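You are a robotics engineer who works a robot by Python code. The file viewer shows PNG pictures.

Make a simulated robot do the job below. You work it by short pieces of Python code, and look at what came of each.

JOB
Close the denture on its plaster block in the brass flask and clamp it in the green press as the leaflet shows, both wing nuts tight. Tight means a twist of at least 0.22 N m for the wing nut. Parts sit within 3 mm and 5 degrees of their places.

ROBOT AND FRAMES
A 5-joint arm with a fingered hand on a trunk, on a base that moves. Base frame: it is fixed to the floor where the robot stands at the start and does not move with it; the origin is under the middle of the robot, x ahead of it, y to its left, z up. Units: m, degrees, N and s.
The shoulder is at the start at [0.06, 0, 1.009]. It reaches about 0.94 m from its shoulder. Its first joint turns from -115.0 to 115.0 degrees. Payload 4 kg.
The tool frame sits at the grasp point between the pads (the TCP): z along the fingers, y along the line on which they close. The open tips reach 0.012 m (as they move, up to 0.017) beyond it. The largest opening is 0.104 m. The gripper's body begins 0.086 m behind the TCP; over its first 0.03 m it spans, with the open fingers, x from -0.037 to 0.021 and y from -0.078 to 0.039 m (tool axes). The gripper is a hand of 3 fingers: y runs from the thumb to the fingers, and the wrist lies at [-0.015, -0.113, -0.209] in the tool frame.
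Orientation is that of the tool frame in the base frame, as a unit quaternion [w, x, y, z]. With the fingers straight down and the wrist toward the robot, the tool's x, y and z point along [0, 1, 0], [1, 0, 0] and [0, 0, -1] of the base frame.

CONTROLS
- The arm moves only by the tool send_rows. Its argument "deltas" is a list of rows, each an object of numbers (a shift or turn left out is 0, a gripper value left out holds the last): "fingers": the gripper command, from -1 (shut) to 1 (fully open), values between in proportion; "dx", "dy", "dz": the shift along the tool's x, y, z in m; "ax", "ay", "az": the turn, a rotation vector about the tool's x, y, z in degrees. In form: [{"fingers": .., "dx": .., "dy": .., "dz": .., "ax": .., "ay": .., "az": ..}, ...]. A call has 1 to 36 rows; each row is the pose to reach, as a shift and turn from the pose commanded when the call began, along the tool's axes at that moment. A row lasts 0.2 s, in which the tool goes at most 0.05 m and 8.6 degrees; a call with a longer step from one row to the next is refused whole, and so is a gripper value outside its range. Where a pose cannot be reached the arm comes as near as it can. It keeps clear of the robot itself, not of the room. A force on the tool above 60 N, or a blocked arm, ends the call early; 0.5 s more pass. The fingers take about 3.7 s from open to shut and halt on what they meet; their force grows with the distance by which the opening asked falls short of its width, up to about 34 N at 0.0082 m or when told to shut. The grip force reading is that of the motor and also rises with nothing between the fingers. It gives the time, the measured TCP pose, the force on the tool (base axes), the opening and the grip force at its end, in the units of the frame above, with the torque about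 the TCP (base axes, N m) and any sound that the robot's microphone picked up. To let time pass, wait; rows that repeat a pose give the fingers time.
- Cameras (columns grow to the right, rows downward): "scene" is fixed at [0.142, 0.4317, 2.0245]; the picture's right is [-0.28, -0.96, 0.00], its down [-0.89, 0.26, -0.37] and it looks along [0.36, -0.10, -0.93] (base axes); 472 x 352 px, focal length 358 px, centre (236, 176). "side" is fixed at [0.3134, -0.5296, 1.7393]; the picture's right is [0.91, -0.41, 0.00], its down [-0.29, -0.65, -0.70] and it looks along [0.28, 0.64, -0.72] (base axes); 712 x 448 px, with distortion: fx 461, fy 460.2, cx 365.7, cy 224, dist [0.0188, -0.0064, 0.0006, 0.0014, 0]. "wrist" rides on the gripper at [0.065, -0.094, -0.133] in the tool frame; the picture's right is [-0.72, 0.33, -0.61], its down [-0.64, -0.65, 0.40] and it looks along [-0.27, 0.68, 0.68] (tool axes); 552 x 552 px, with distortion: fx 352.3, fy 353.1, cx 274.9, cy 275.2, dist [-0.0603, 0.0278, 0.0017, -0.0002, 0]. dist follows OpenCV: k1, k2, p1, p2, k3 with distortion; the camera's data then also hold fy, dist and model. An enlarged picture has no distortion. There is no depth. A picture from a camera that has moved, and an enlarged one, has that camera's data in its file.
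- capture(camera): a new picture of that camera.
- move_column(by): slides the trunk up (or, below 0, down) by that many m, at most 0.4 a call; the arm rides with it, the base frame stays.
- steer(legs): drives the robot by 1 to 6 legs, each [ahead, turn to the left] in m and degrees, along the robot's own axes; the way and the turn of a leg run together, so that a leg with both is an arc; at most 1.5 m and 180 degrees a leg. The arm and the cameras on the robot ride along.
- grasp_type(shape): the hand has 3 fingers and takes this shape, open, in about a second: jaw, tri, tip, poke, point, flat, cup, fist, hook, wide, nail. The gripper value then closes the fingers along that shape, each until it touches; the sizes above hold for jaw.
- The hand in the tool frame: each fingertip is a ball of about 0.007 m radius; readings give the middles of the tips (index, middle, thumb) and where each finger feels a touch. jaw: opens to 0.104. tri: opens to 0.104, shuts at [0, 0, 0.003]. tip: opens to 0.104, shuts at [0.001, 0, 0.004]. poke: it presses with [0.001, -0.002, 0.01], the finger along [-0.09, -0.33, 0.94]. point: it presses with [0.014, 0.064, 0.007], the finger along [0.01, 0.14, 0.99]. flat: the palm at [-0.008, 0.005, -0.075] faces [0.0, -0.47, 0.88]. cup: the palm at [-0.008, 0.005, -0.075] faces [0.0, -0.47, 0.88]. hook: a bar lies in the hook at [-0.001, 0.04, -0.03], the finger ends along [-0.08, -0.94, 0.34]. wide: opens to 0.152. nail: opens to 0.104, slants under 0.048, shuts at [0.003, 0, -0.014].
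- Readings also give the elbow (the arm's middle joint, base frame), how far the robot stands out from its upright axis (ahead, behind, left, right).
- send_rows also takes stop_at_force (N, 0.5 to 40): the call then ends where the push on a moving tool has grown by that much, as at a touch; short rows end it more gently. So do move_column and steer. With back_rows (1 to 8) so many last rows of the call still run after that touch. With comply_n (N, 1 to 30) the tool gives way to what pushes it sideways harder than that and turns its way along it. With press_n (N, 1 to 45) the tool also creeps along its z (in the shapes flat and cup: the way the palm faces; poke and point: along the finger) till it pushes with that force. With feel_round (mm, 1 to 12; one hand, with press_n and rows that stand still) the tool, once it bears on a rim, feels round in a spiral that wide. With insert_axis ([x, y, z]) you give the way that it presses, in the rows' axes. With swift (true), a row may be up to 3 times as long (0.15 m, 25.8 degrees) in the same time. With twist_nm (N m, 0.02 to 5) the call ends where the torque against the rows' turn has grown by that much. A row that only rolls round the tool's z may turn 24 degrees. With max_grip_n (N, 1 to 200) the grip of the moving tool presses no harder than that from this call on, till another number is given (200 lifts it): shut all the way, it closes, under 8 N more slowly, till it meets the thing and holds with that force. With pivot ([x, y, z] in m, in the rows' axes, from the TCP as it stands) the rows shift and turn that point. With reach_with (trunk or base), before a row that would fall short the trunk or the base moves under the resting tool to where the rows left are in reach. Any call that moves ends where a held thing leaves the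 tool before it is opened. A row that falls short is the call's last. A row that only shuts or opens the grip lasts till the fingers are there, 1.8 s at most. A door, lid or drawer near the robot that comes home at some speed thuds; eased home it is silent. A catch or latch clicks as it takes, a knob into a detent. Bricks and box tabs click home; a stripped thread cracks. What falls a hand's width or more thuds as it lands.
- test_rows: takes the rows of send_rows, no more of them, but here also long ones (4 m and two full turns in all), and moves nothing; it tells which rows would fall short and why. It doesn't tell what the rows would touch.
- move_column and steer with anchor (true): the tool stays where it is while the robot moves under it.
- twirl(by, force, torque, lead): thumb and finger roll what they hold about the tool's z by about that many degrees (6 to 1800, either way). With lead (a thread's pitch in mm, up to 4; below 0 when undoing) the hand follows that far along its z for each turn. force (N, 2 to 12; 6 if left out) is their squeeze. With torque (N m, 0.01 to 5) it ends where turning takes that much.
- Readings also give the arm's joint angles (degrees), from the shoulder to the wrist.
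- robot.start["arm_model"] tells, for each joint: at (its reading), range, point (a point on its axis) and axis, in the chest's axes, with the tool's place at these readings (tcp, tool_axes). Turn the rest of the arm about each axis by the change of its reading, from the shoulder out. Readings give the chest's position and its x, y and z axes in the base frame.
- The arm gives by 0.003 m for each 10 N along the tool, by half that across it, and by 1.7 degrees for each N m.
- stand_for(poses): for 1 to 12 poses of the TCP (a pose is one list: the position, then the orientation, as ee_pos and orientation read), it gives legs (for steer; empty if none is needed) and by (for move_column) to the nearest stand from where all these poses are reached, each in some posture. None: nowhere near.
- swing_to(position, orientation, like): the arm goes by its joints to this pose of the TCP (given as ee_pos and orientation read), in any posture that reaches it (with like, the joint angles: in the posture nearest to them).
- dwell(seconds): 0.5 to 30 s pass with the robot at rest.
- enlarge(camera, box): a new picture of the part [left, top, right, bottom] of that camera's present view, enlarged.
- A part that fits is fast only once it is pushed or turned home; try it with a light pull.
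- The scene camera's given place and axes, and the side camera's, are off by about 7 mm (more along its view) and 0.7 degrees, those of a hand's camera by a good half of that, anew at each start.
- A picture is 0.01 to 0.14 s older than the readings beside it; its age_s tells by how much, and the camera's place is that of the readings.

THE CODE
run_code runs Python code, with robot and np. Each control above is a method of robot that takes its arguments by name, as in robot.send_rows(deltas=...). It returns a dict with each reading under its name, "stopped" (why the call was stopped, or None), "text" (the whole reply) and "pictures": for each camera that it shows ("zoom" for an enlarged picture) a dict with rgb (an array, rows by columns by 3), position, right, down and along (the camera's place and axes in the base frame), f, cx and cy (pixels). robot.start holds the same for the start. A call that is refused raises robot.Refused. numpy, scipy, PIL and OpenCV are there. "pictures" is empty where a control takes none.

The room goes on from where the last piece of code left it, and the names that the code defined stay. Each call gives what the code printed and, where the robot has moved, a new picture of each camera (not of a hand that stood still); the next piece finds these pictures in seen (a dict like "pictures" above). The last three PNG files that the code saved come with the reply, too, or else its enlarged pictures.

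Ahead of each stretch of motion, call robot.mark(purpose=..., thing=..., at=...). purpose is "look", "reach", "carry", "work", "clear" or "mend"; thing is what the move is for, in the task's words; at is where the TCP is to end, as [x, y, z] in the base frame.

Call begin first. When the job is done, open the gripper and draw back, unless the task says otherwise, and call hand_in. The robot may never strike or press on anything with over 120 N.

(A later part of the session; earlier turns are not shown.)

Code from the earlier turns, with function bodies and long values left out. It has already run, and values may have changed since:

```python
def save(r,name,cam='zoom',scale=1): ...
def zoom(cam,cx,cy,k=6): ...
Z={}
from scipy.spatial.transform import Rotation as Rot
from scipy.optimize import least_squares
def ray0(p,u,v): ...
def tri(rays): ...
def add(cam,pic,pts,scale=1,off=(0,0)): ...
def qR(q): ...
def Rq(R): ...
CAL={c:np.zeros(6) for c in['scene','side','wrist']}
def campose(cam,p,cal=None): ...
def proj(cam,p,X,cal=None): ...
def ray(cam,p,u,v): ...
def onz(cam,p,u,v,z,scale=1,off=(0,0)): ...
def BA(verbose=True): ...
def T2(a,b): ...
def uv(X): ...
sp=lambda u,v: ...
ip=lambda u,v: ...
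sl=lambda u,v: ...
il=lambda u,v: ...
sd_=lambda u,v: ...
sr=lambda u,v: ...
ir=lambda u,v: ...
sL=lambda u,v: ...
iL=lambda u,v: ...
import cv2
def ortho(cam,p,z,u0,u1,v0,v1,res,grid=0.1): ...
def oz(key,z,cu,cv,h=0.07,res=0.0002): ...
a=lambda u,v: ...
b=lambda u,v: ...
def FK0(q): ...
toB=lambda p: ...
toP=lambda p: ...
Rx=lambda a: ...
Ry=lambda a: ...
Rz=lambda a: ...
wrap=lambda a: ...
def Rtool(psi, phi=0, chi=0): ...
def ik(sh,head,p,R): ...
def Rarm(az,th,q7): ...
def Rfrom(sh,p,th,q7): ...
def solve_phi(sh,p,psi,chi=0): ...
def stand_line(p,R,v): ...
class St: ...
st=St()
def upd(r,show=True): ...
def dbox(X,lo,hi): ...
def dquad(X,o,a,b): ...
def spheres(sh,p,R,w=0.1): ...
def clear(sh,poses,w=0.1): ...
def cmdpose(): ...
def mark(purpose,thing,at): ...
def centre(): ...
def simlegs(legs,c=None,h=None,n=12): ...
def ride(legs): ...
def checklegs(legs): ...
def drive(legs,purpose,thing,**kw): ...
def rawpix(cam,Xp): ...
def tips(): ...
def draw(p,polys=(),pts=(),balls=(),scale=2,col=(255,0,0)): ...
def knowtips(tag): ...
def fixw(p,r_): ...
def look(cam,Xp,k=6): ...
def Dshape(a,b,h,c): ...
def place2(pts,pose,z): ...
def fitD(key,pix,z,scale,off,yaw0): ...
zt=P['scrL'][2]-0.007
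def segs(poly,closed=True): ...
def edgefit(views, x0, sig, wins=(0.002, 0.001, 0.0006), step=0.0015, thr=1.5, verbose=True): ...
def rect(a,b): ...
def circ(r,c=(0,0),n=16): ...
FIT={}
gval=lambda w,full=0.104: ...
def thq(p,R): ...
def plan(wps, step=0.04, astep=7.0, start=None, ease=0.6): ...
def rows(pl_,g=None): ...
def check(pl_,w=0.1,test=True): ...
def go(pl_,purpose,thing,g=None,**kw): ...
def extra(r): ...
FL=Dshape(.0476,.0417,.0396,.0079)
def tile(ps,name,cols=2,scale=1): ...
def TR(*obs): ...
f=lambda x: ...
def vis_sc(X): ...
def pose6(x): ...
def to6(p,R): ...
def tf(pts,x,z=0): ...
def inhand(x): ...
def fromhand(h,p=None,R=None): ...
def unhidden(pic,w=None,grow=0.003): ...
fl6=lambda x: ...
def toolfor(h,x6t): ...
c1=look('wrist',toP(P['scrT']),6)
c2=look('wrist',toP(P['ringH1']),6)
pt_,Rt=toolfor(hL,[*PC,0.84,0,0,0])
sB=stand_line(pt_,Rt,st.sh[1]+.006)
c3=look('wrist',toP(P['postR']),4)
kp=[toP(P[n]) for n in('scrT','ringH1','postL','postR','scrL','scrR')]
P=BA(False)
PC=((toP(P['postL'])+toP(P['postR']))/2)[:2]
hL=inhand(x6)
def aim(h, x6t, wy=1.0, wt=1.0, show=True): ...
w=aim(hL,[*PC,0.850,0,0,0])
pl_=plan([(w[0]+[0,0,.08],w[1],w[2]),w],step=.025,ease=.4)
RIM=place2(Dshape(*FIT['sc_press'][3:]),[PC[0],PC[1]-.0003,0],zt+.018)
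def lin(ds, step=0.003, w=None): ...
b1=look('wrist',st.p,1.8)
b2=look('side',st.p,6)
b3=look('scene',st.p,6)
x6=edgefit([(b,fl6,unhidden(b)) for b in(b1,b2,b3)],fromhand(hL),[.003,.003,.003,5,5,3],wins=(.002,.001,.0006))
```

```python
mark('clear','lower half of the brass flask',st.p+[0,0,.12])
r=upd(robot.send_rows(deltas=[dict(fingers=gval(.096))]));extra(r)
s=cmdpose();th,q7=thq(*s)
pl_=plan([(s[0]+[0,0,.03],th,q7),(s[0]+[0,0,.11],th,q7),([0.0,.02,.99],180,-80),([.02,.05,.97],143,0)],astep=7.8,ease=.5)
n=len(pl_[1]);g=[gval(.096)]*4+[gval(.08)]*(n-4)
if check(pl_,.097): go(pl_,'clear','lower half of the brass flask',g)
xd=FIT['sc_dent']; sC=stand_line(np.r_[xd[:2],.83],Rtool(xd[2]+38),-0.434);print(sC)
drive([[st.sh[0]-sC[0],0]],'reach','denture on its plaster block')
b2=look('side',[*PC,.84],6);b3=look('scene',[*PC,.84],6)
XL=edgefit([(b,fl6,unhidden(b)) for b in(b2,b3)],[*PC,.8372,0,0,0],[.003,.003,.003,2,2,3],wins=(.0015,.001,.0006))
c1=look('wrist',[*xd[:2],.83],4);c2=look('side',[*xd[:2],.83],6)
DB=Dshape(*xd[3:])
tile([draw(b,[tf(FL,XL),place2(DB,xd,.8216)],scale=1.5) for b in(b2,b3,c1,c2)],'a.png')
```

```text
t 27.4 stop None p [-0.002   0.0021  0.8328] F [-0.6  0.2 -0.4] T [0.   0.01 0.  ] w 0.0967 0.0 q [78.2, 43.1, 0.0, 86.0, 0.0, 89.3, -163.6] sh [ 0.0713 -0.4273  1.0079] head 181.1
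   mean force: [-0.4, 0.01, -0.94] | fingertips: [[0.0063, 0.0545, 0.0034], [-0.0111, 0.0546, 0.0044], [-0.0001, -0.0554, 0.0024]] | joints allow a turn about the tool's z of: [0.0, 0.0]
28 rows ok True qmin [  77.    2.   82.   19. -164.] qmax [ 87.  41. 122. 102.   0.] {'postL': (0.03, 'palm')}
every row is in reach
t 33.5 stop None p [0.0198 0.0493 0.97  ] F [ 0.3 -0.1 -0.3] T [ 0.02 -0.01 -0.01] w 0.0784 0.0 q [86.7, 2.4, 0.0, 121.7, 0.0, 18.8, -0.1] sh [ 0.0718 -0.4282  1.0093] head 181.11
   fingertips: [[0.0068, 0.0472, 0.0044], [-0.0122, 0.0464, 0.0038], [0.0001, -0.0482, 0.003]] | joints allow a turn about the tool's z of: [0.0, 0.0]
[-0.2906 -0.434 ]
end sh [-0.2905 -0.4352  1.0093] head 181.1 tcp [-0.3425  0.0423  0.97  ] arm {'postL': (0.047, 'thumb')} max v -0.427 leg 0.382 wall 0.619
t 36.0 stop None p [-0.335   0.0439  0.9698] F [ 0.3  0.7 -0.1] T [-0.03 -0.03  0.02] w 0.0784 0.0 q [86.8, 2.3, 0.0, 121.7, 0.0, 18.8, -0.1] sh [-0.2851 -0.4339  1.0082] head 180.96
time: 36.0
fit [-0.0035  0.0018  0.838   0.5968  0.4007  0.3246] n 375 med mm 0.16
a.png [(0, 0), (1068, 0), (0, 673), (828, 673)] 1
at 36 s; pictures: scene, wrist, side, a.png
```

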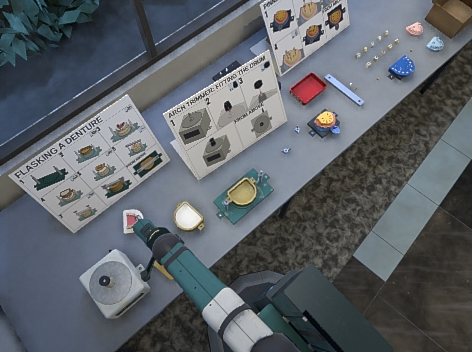

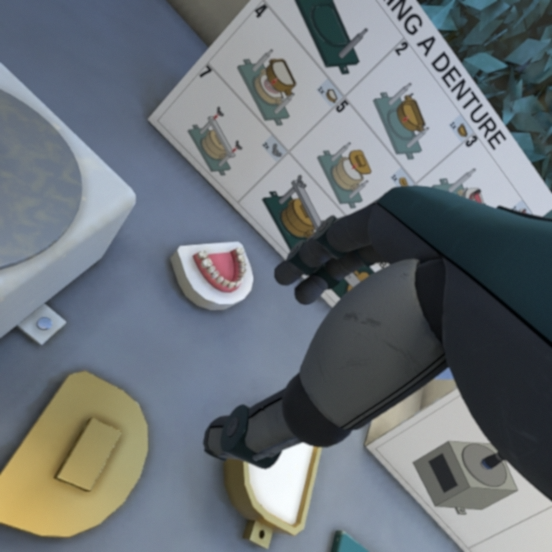

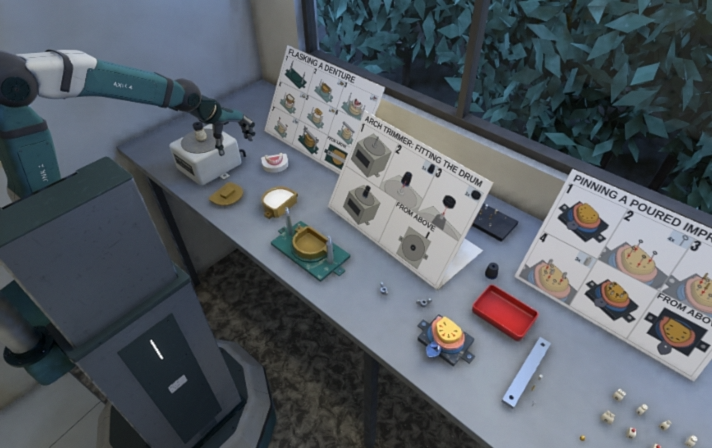

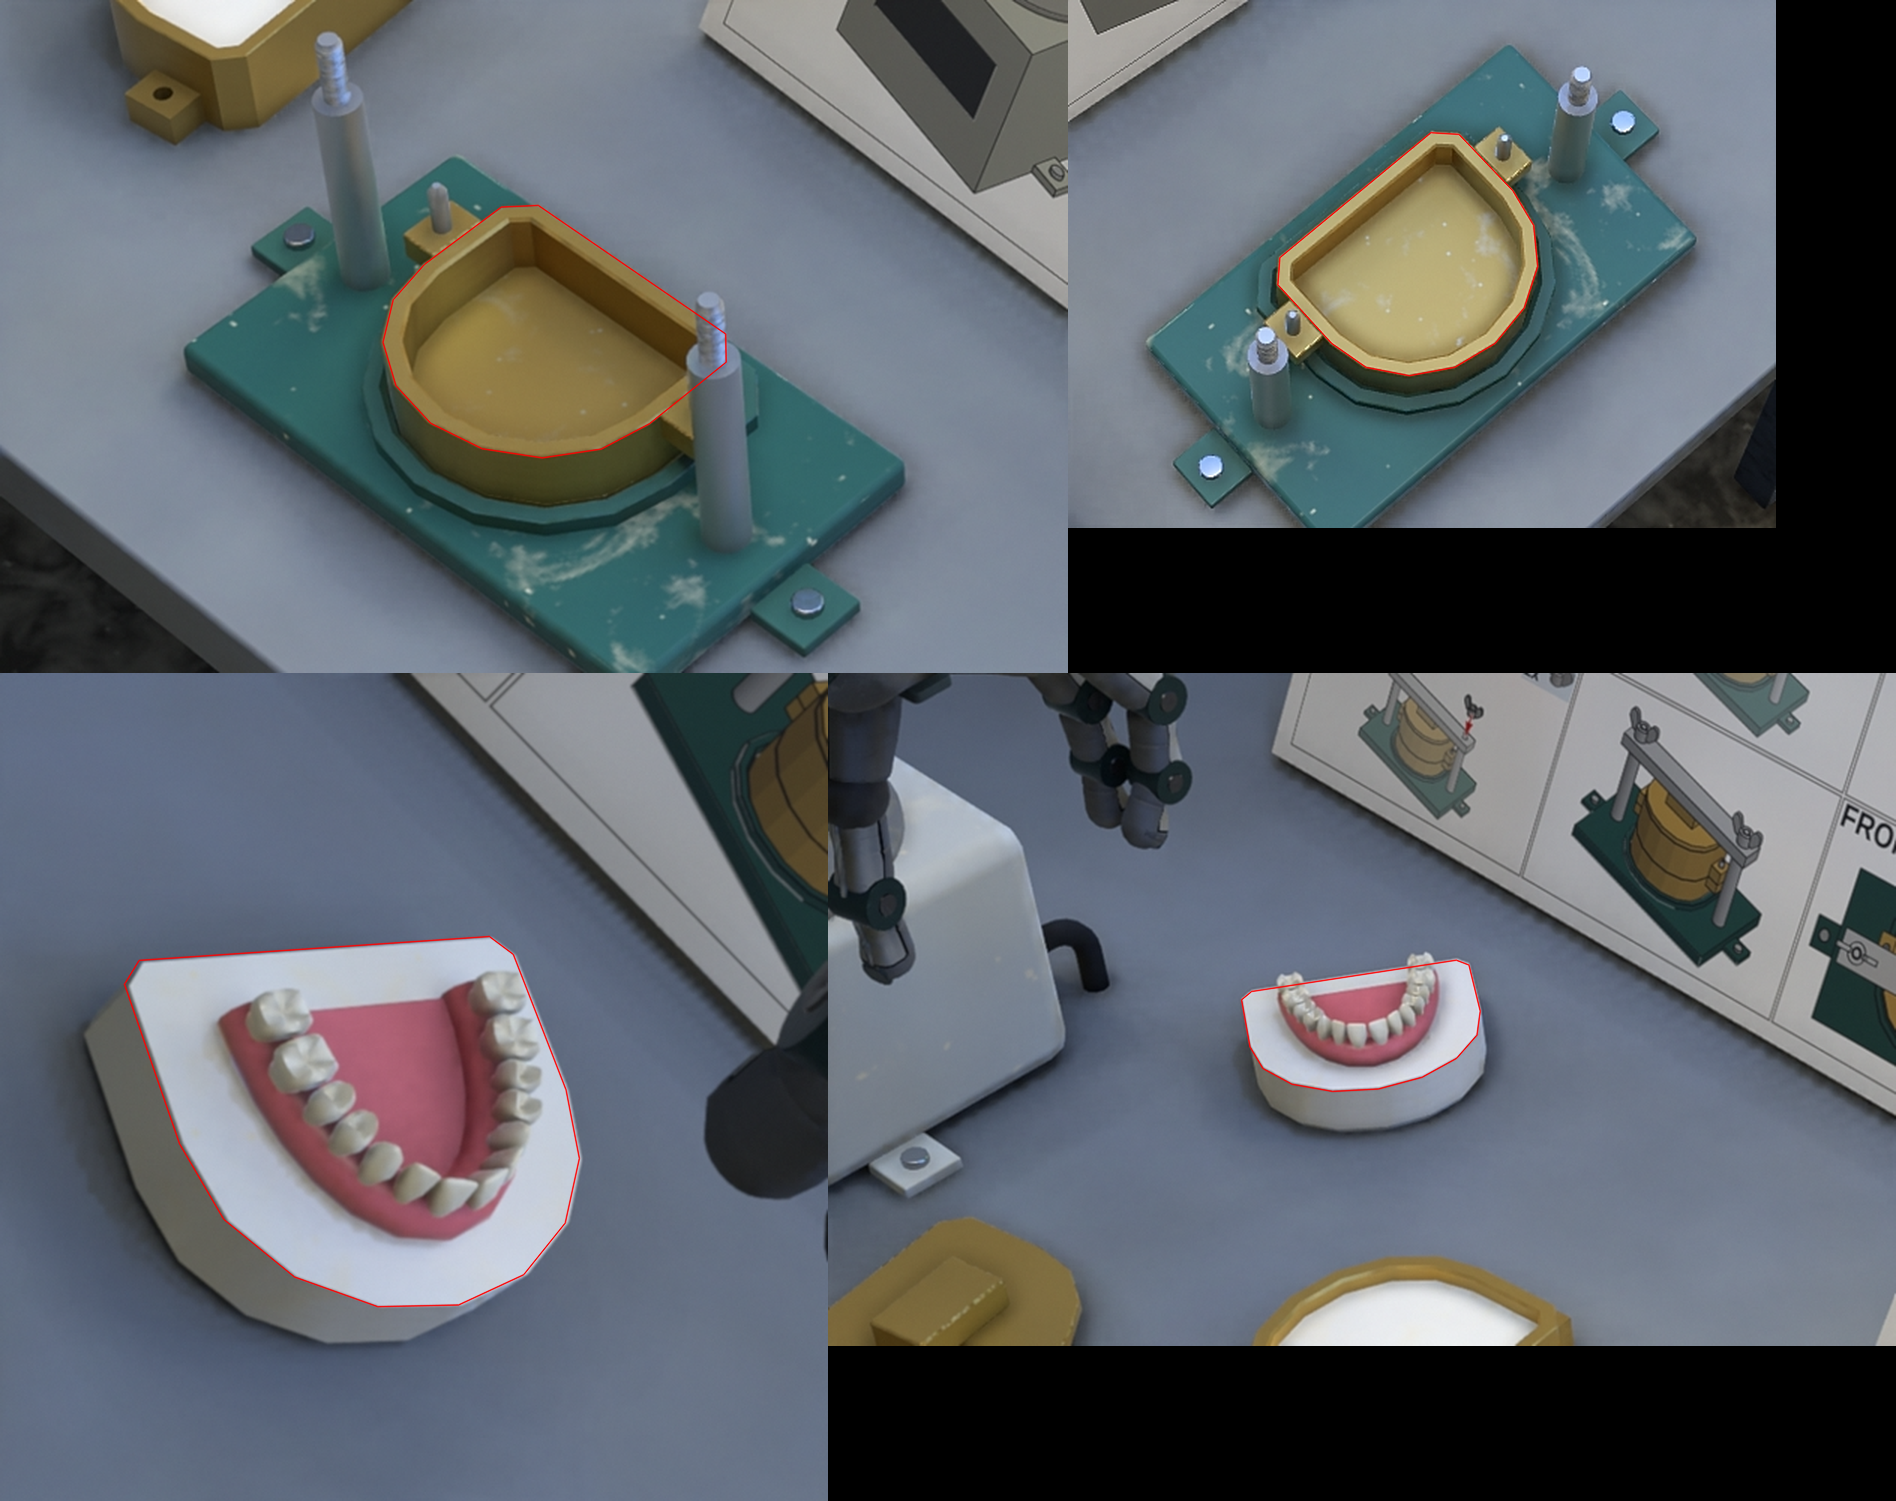

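```python
sdn=Z['sc_dent']
def loc(X,x): return np.r_[(np.array(X[:2])-x[:2])@Rz(x[2])[:2,:2],X[2]]
for n,a,b in [('L7',(282,1011),(406,1127)),('L6',(308,1058),(437,1119)),('L5',(333,1099),(463,1107)),('L4',(357,1129),(485,1096)),('R7',(502,990),(399,968)),('R6',(514,1034),(431,968)),('R5',(520,1073),(459,972)),('gumLrear',(218,1022),(401,1158))]:
    X,e=TR((c1,*a,1.5,(0,673)),(sdn,*b,2,(0,704)));print(n,(loc(X,xd)-[0,0,.8216])*1000,e)
def orthoL(p,x,z,h=.05,res=.000125):
    g=np.arange(-h,h,res);uu,vv=np.meshgrid(g,-g);X=place2(np.c_[uu.ravel(),vv.ravel()],x,z).reshape(len(g),len(g),3)
    px=proj(p['cam'],p,toB(X)).astype(np.float32);im=cv2.remap(p['rgb'],px[...,0],px[...,1],cv2.INTER_CUBIC);ov=im.copy()
    for t in np.arange(-h,h,.01):
        i=int(round((t+h)/res));cv2.line(ov,(i,0),(i,len(g)),(0,0,255) if abs(t)>1e-6 else (255,0,0));cv2.line(ov,(0,i),(len(g),i),(0,0,255) if abs(t)>1e-6 else (255,0,0))
    return cv2.addWeighted(im,.6,ov,.4,0)
c3=look('wrist',[-.346,-.013,.815],3)
tile([orthoL(sdn,xd,.826),orthoL(sdn,xd,.8335),draw(c3,scale=1.5),draw(Z['sc_lid'],scale=2)],'a.png')
```

```text
L7 [-22.8531  16.1608  12.5019] 0.7
L6 [-22.0687   7.0226  13.7443] 0.9
L5 [-19.2652  -0.0855  12.5498] 0.9
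L4 [-17.0826  -6.2068  12.9731] 0.4
R7 [24.1909 16.7384 12.2122] 1.4
R6 [22.7886  7.7313 12.5678] 1.0
R5 [20.3024 -0.1443 13.1332] 0.6
gumLrear [-28.8907  19.878    3.0027] 1.8
a.png [(0, 0), (800, 0), (0, 800), (828, 800)] 1
at 36 s; pictures: a.png
```

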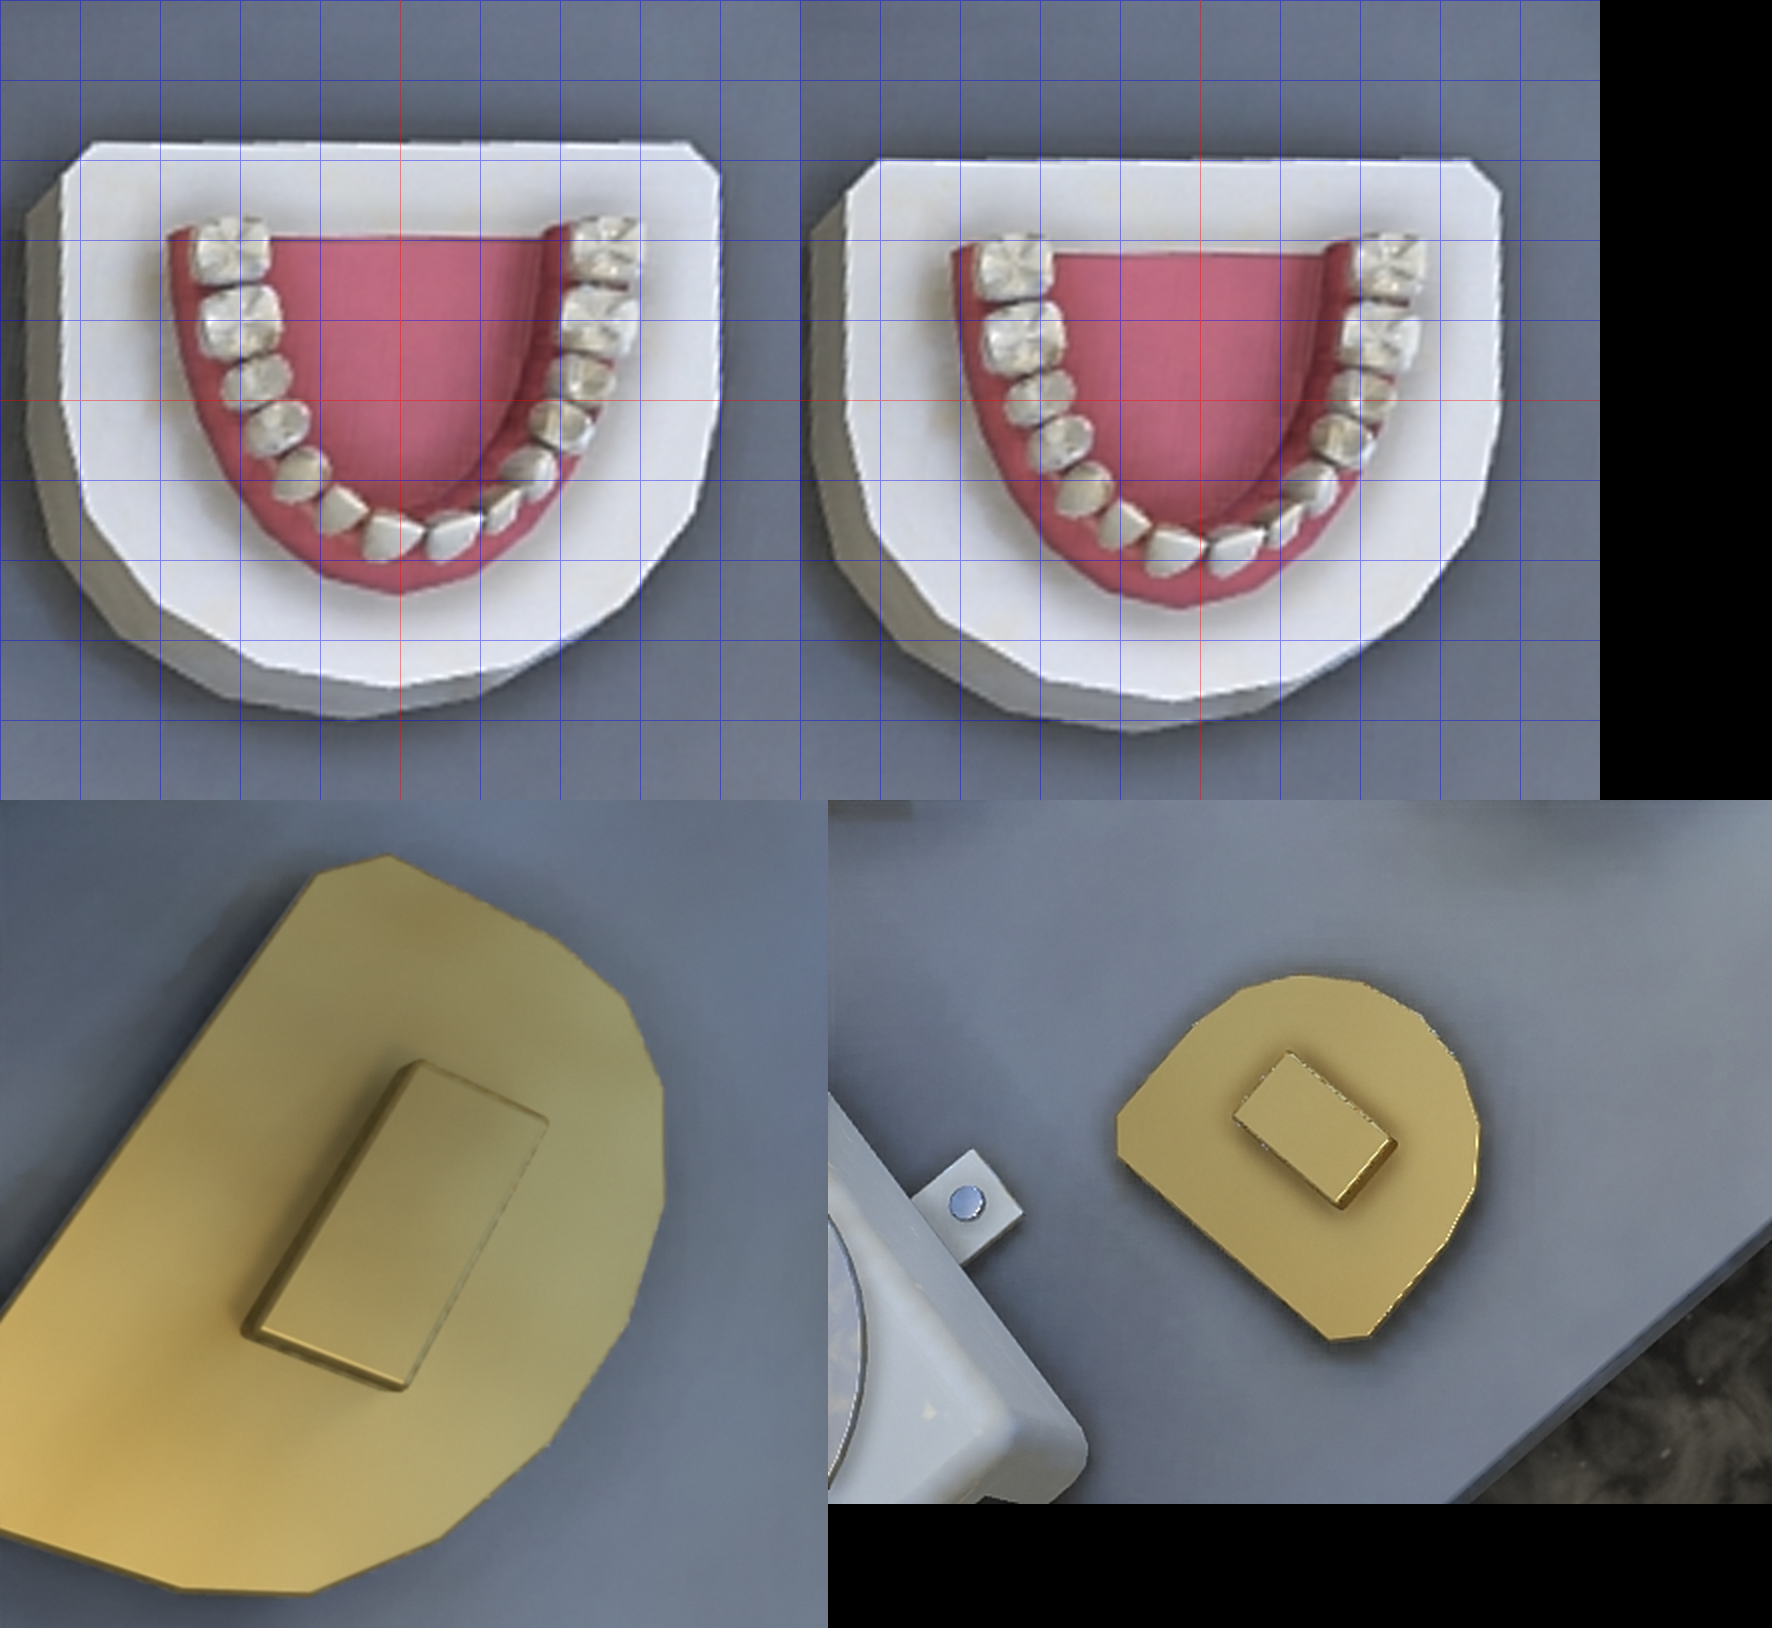

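```python
xd=np.r_[edgefit([(c1,lambda x:segs(place2(DB,x,x[3]))),(sdn,lambda x:segs(place2(DB,x,x[3])))],[*xd[:3],.8216],[.003,.003,3,.002],wins=(.001,.0006))]
fk=lambda x:segs(place2(rect(x[4],x[5])+[0,x[6]],x,x[7]))+segs(place2(FL,x,x[3]))
xk=edgefit([(c3,fk),(Z['sc_lid'],fk),(Z['si_lid'],fk)],[*FIT['sc_lid'][:3],.8105,.019,.0115,0,.823],[.003,.003,3,.002,.002,.002,.002,.002],wins=(.001,.0006))
psi=xd[2]+38.0; pg=np.r_[xd[:2],xd[3]+.0122]+Rtool(psi)@[0.0017,0.003,0]
phi=solve_phi(st.sh,pg,psi);Rg=Rtool(psi,phi);th,q7=thq(pg,Rg);print(pg,phi)
pl_=plan([(pg+[.002,-.015,.075],th,q7),(pg+[0,0,.025],th,q7)],step=.035,ease=.5)
if check(pl_,.07): go(pl_,'reach','denture on its plaster block',gval(.07))
db6=lambda x:segs(tf(DB,x))
b1=look('wrist',pg,2);b2=look('side',pg,6)
x6=edgefit([(b,db6,unhidden(b)) for b in(b1,b2)],[*xd[:2],xd[3],0,0,xd[2]],[.003,.003,.001,.1,.1,3],wins=(.0015,.001,.0006))
tile([draw(b,[tf(DB,x6)],balls=tips(),scale=1.5) for b in(b1,b2)],'a.png')
```

```text
fit [-0.355   0.1804 57.5312  0.8223] n 306 med mm 0.25
fit [ -0.3466  -0.0127 100.2453   0.8107   0.0188   0.0119  -0.0009   0.8234] n 684 med mm 0.18
[-0.3569  0.1832  0.8345] -0.20220415762570265
7 rows ok True qmin [86.  5. 98. 12. -0.] qmax [ 87.  33. 119.  20.  -0.] {}
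every row is in reach
t 37.8 stop None p [-0.3576  0.1814  0.8582] F [ 0.3  0.3 -0.1] T [-0.    0.04  0.02] w 0.0703 0.0 q [85.7, 32.8, 0.0, 98.5, 0.0, 11.8, -0.5] sh [-0.2859 -0.4341  1.0085] head 180.96
   fingertips: [[0.0064, 0.0424, 0.0039], [-0.0114, 0.0419, 0.0037], [-0.0001, -0.0427, 0.0029]] | joints allow a turn about the tool's z of: [0.0, 0.0]
fit [-0.3555  0.1805  0.8217 -0.1417  0.05   56.7588] n 247 med mm 0.07
a.png [(0, 0), (828, 0)] 1
at 38 s; pictures: scene, wrist, side, a.png
```

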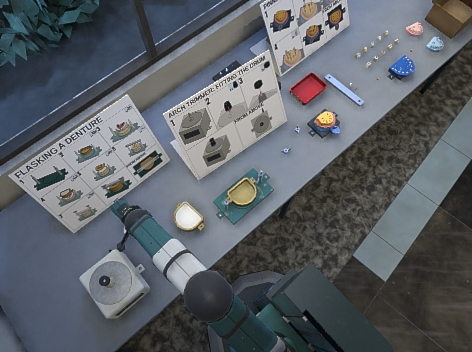

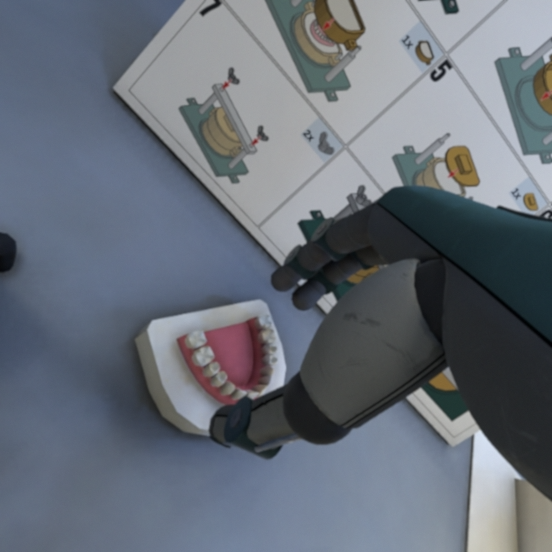

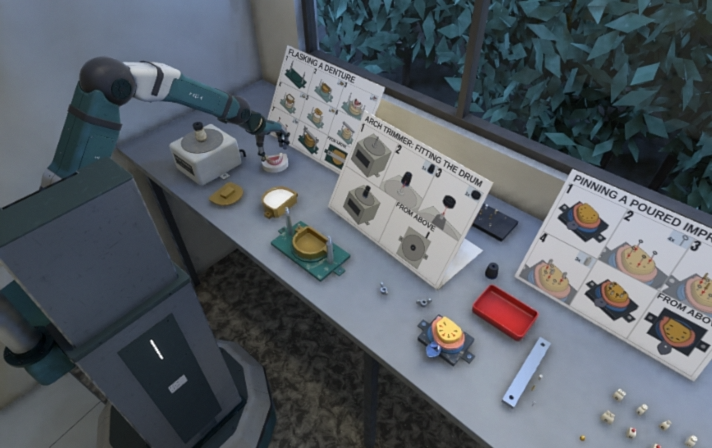

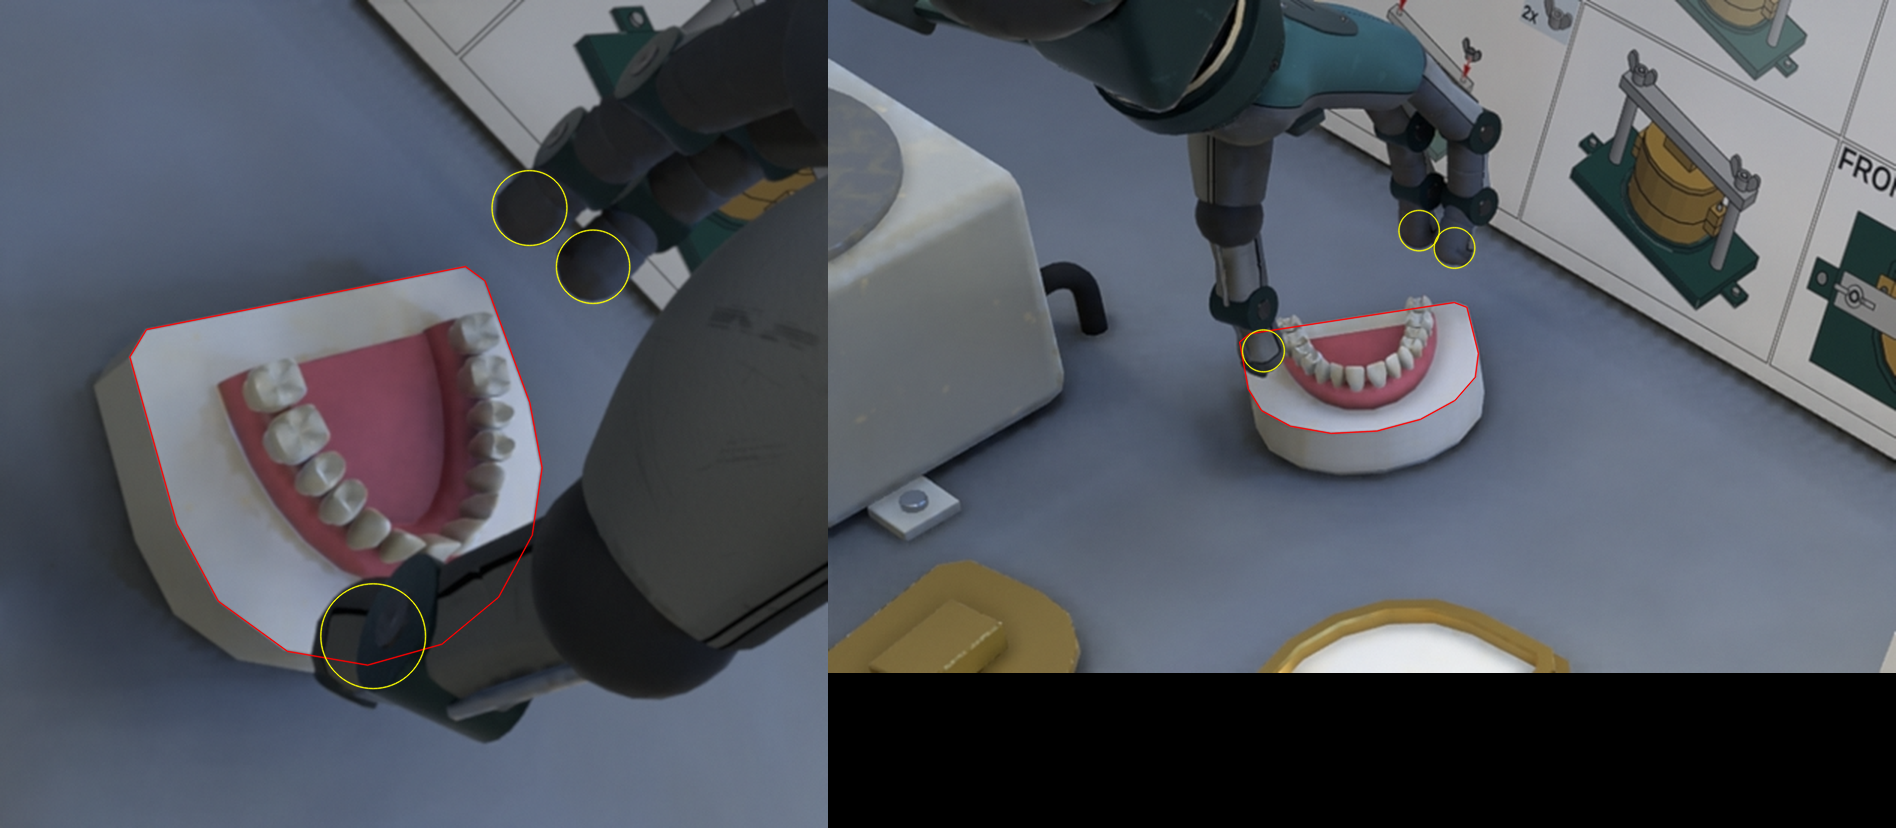

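```python
psi=x6[5]+38.5; pg=np.r_[x6[:2],x6[2]+.0125]+Rtool(psi)@[0.0017,0.003,0]
phi=solve_phi(st.sh,pg,psi);Rg=Rtool(psi,phi);th,q7=thq(pg,Rg);print(pg,phi,cmdpose()[0]-st.p)
r=go(plan([(pg+[0,0,.012],th,q7),(pg,th,q7)],step=.008),'reach','denture on its plaster block')
r=upd(robot.send_rows(deltas=[dict(fingers=gval(.036))],max_grip_n=14));extra(r)
b1=look('wrist',pg,2);b2=look('side',pg,6)
x6=edgefit([(b,db6,unhidden(b)) for b in(b1,b2)],x6,[.003,.003,.001,1,1,3],wins=(.002,.001,.0006))
tile([draw(b,[tf(DB,x6)],balls=tips(),scale=1.5) for b in(b1,b2)],'a.png')
```

```text
[-0.3575  0.1833  0.8342] -0.029777921496615685 [0.0008 0.0014 0.0008]
t 38.9 stop None p [-0.3574  0.1826  0.8334] F [0.9 0.7 0.7] T [-0.01  0.    0.03] w 0.0703 0.1 q [85.7, 35.5, 0.0, 98.8, 0.0, 8.8, -0.1] sh [-0.2854 -0.434   1.009 ] head 180.96
   fingertips: [[0.0064, 0.0424, 0.0039], [-0.0114, 0.0419, 0.0037], [-0.0001, -0.0427, 0.0029]] | joints allow a turn about the tool's z of: [0.0, 0.0]
t 40.2 stop None p [-0.358   0.1824  0.8337] F [-0.4 -0.2  1.2] T [0.08 0.03 0.  ] w 0.0413 14.1 q [85.7, 35.4, 0.0, 98.8, 0.0, 8.7, -0.1] sh [-0.2859 -0.4348  1.0081] head 180.96
   mean force: [-0.19, 0.03, 0.06] | fingertips: [[0.0075, 0.0234, 0.0034], [-0.0125, 0.0322, 0.0037], [0.0006, -0.0295, 0.0031]] | touch: [[0.0025, 0.0252, 0.0091], [-0.0095, 0.0289, 0.004], [0.001, -0.0231, 0.0024]] | joints allow a turn about the tool's z of: [0.0, 0.0]
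fit [-0.356   0.1803  0.8213  0.0001 -0.2126 53.3258] n 207 med mm 0.08
a.png [(0, 0), (828, 0)] 1
at 40 s; pictures: scene, wrist, side, a.png
```

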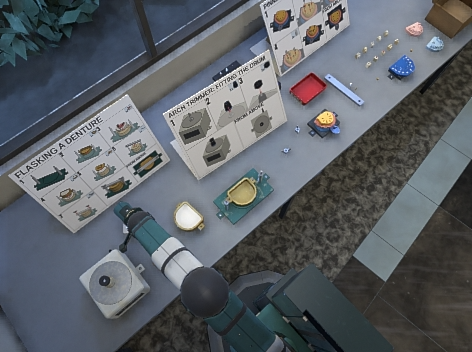

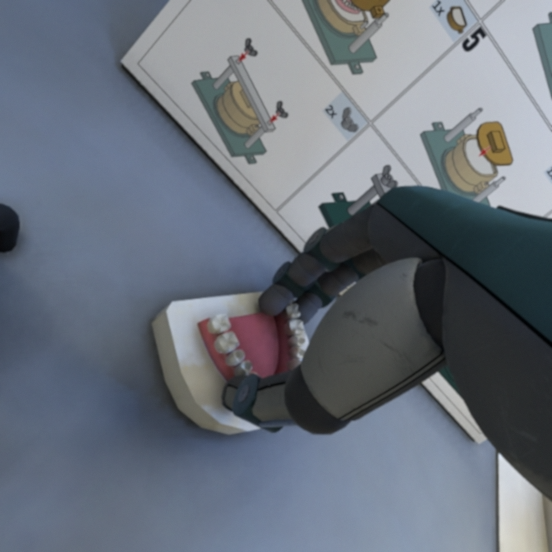

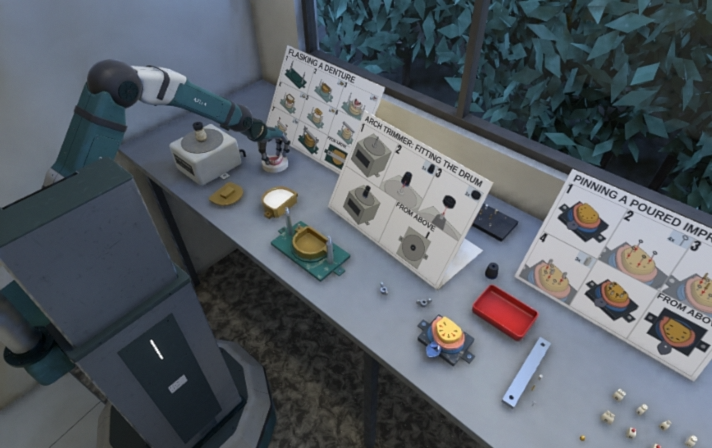

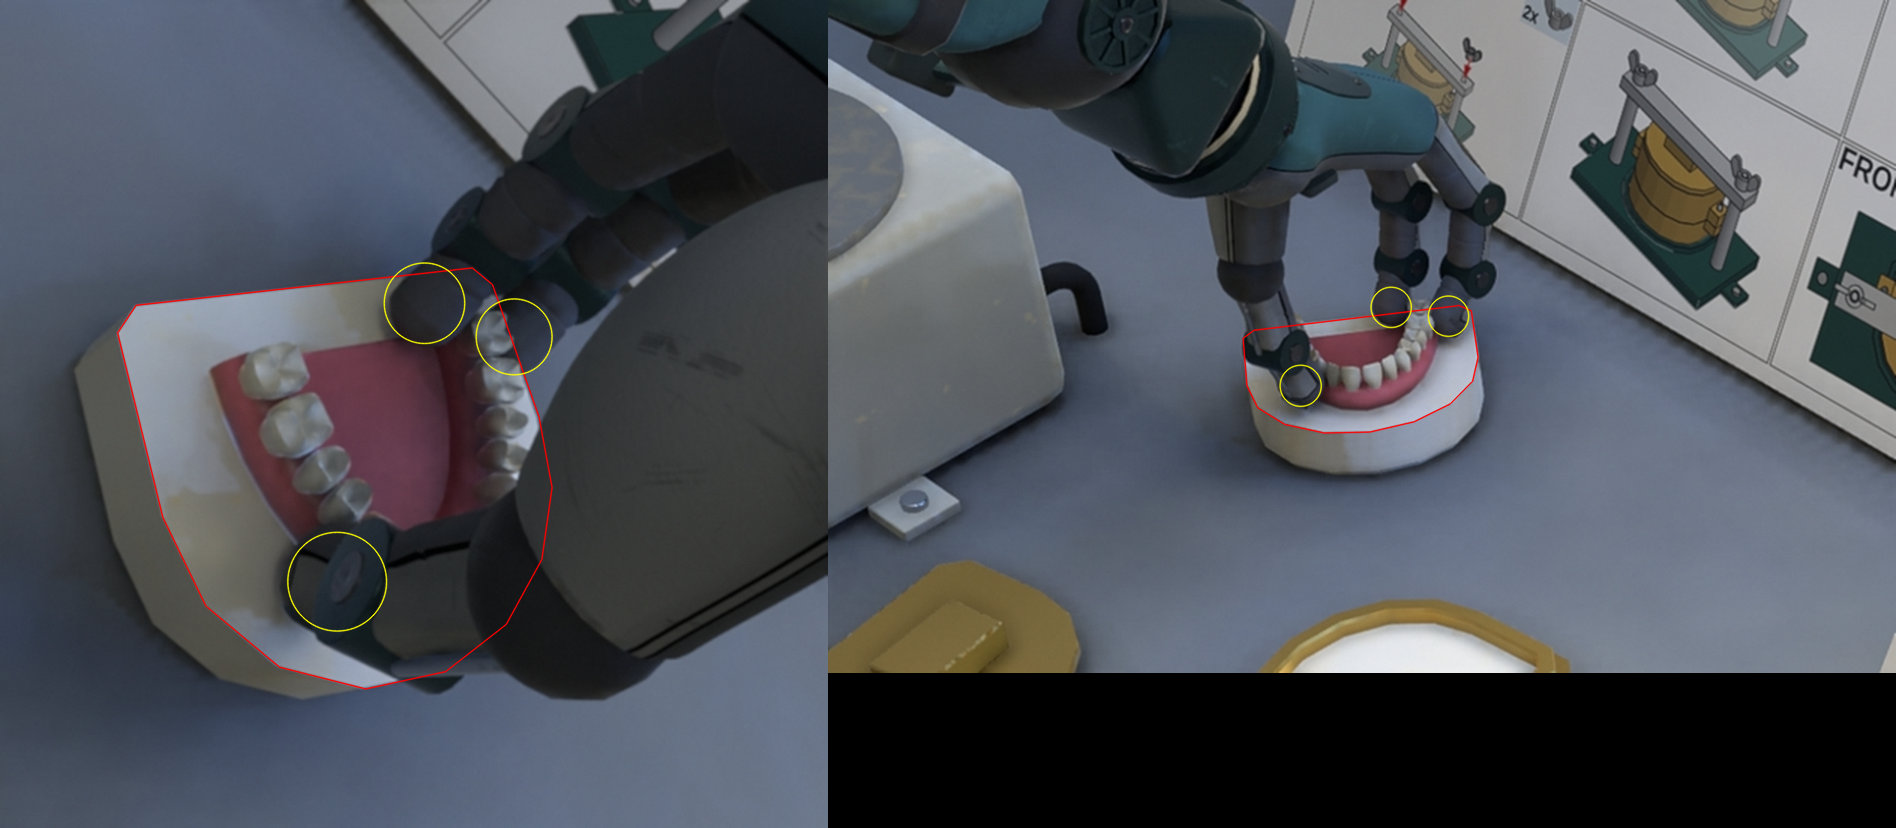

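```python
hD=inhand(x6)
r=go(lin([[0,0,.004],[0,0,.02]],.005),'carry','denture on its plaster block')
b1=look('wrist',st.p-[0,0,.01],2);b2=look('side',st.p,6)
print(fromhand(hD))
x6=edgefit([(b,db6,unhidden(b)) for b in(b1,b2)],fromhand(hD),[.003,.003,.003,5,5,3],wins=(.003,.002,.001,.0006))
tile([draw(b,[tf(DB,x6)],balls=tips(),scale=1.5) for b in(b1,b2)],'a.png')
```

```text
t 41.6 stop None p [-0.3579  0.1837  0.8533] F [-0.6  1.3 -1.4] T [-0.    0.02  0.  ] w 0.0408 13.9 q [85.7, 33.5, 0.0, 98.2, 0.0, 11.3, -0.1] sh [-0.2858 -0.4339  1.008 ] head 180.96
   fingertips: [[0.006, 0.0198, 0.0022], [-0.0106, 0.0327, 0.0052], [0.0001, -0.027, 0.0024]] | touch: [[0.0027, 0.028, -0.0007], [-0.0084, 0.0291, 0.0047], [0.0001, -0.0227, 0.0025]] | joints allow a turn about the tool's z of: [0.0, 0.0]
[-0.3559  0.1815  0.8409 -0.0933 -0.279  53.326 ]
fit [-0.3565  0.1824  0.8413 -1.7693 -3.0736 56.4176] n 197 med mm 0.12
a.png [(0, 0), (828, 0)] 1
at 42 s; pictures: scene, wrist, side, a.png
```

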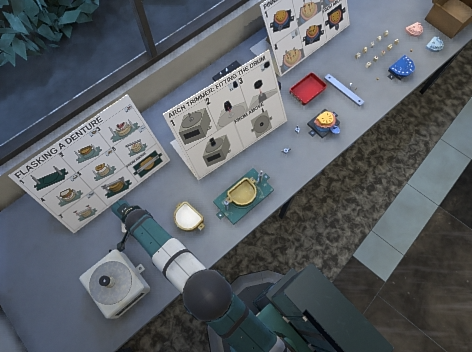

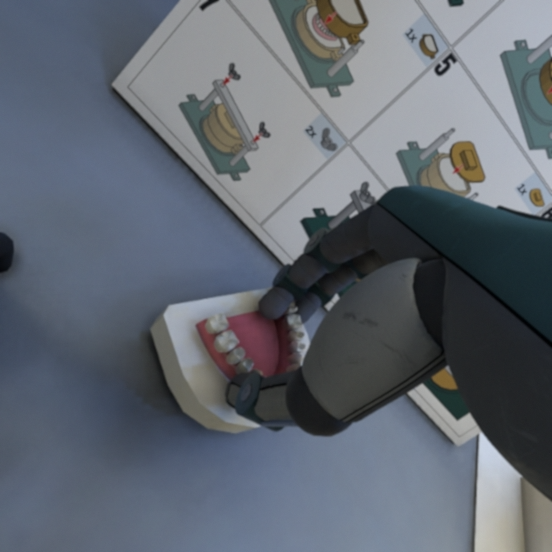

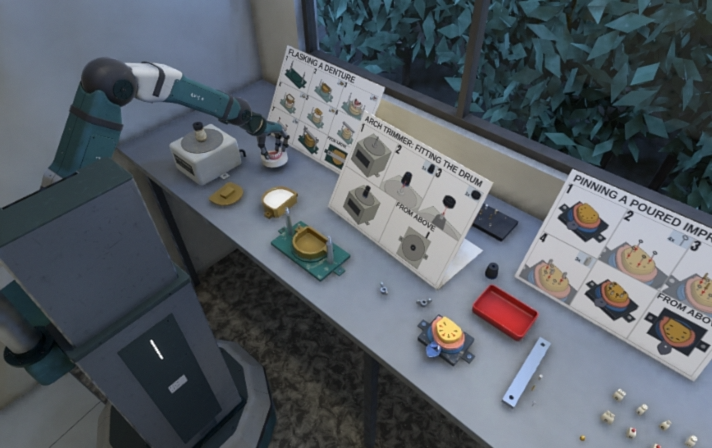

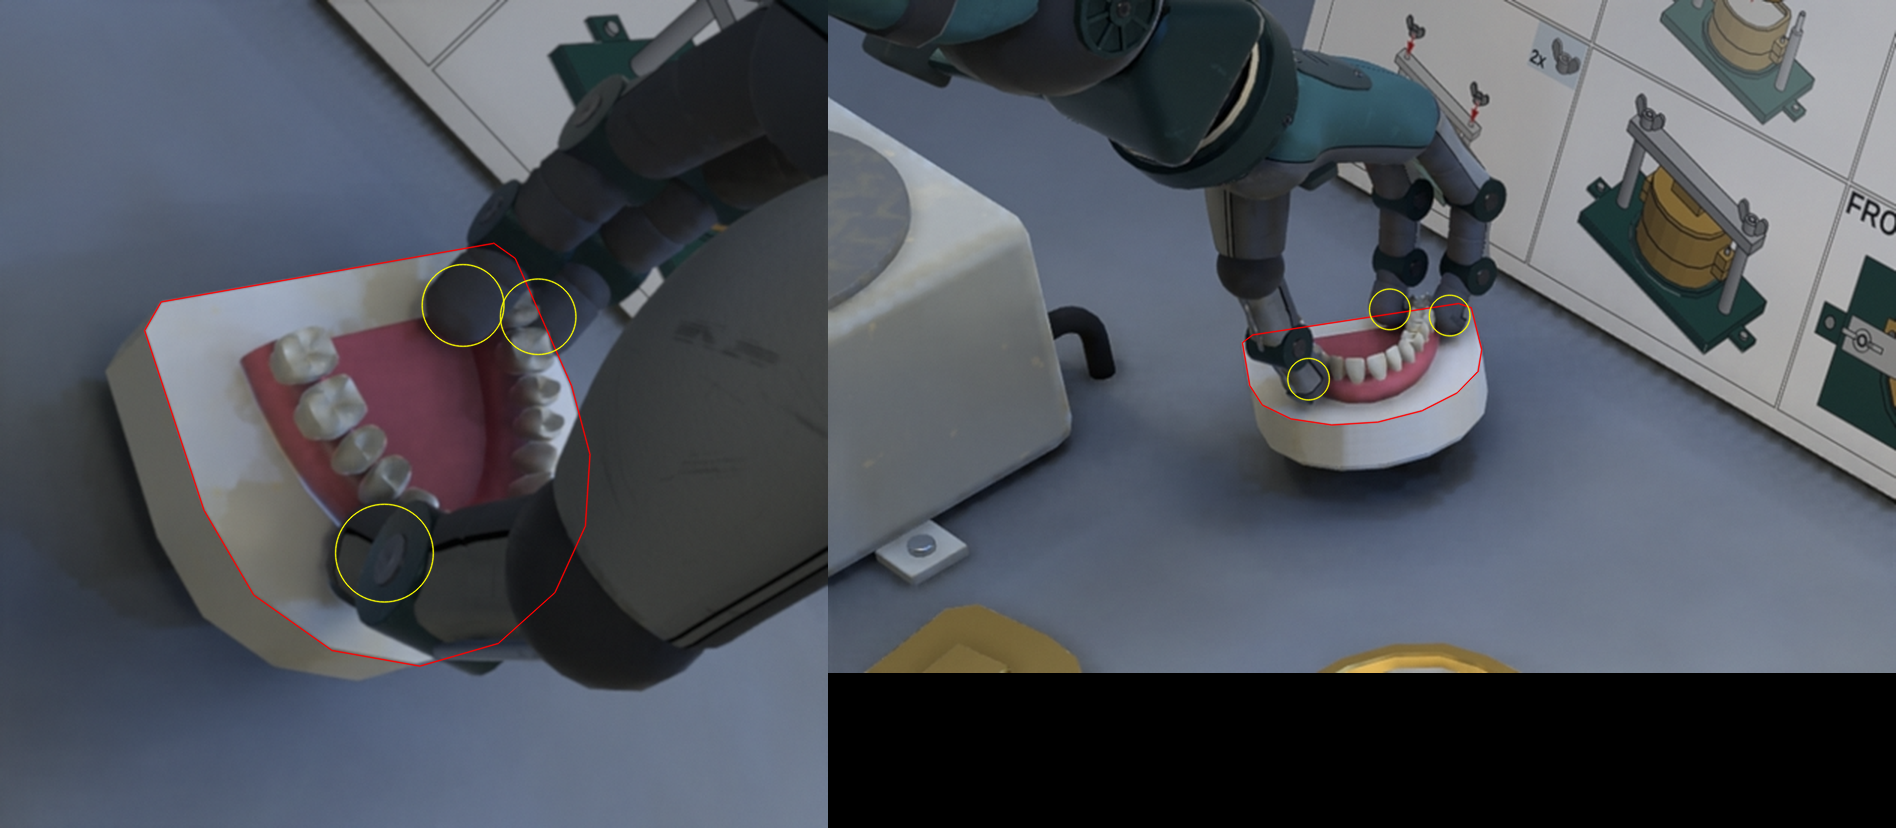

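```python
hD=inhand(x6)
pt_,Rt=toolfor(hD,[*XL[:2],0.86,0,0,0.2]); sD=stand_line(pt_,Rt,-0.39);k=ik(np.r_[sD,1.009],147,pt_,Rt);print(sD,k['q'],k['az'],k['th'])
a=np.radians(st.head-k['q'][0]); ph=np.r_[st.sh[:2]+0.545*np.array([np.cos(a),np.sin(a)]),0.962]
pl_=plan([(st.p+[.01,-.008,.05],k['th'],k['q'][4]*.3),(ph,k['th'],k['q'][4])],step=.03,ease=.4)
if check(pl_,.05): go(pl_,'carry','denture on its plaster block')
b1=look('wrist',st.p-[0,0,.01],2);b2=look('side',st.p,6);b3=look('scene',st.p,6)
print(fromhand(hD))
x6=edgefit([(b,db6,unhidden(b)) for b in(b1,b2,b3)],fromhand(hD),[.003,.003,.003,5,5,3],wins=(.003,.002,.001,.0006))
tile([draw(b,[tf(DB,x6)],balls=tips(),scale=1.5) for b in(b1,b2)],'a.png')
```

```text
[-0.4046 -0.39  ] [104.4271  23.1061 113.0788   4.8877   4.4251] 42.572934226680935 141.07263021773966
11 rows ok True qmin [86. 12. 99. 12.  0.] qmax [106.  32. 112.  18.   4.] {}
every row is in reach
t 44.3 stop None p [-0.1601  0.0969  0.9618] F [-0.4 -0.1 -2.5] T [-0.02 -0.02  0.01] w 0.0394 13.5 q [106.1, 12.3, 0.0, 111.5, 0.0, 17.4, 4.3] sh [-0.2853 -0.4342  1.0091] head 180.96
   fingertips: [[0.0064, 0.02, 0.003], [-0.0106, 0.0327, 0.0052], [-0.0001, -0.0274, 0.0032]] | touch: [[0.0019, 0.0274, 0.0], [-0.0075, 0.0282, 0.0059], [-0.0001, -0.0223, 0.0032]] | joints allow a turn about the tool's z of: [0.0, 0.0]
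[-0.1598  0.0957  0.9497 -0.015  -0.0335 32.5095]
fit [-0.1597  0.0962  0.949  -1.236  -1.3377 32.9687] n 249 med mm 0.14
a.png [(0, 0), (828, 0)] 1
at 44 s; pictures: scene, wrist, side, a.png
```

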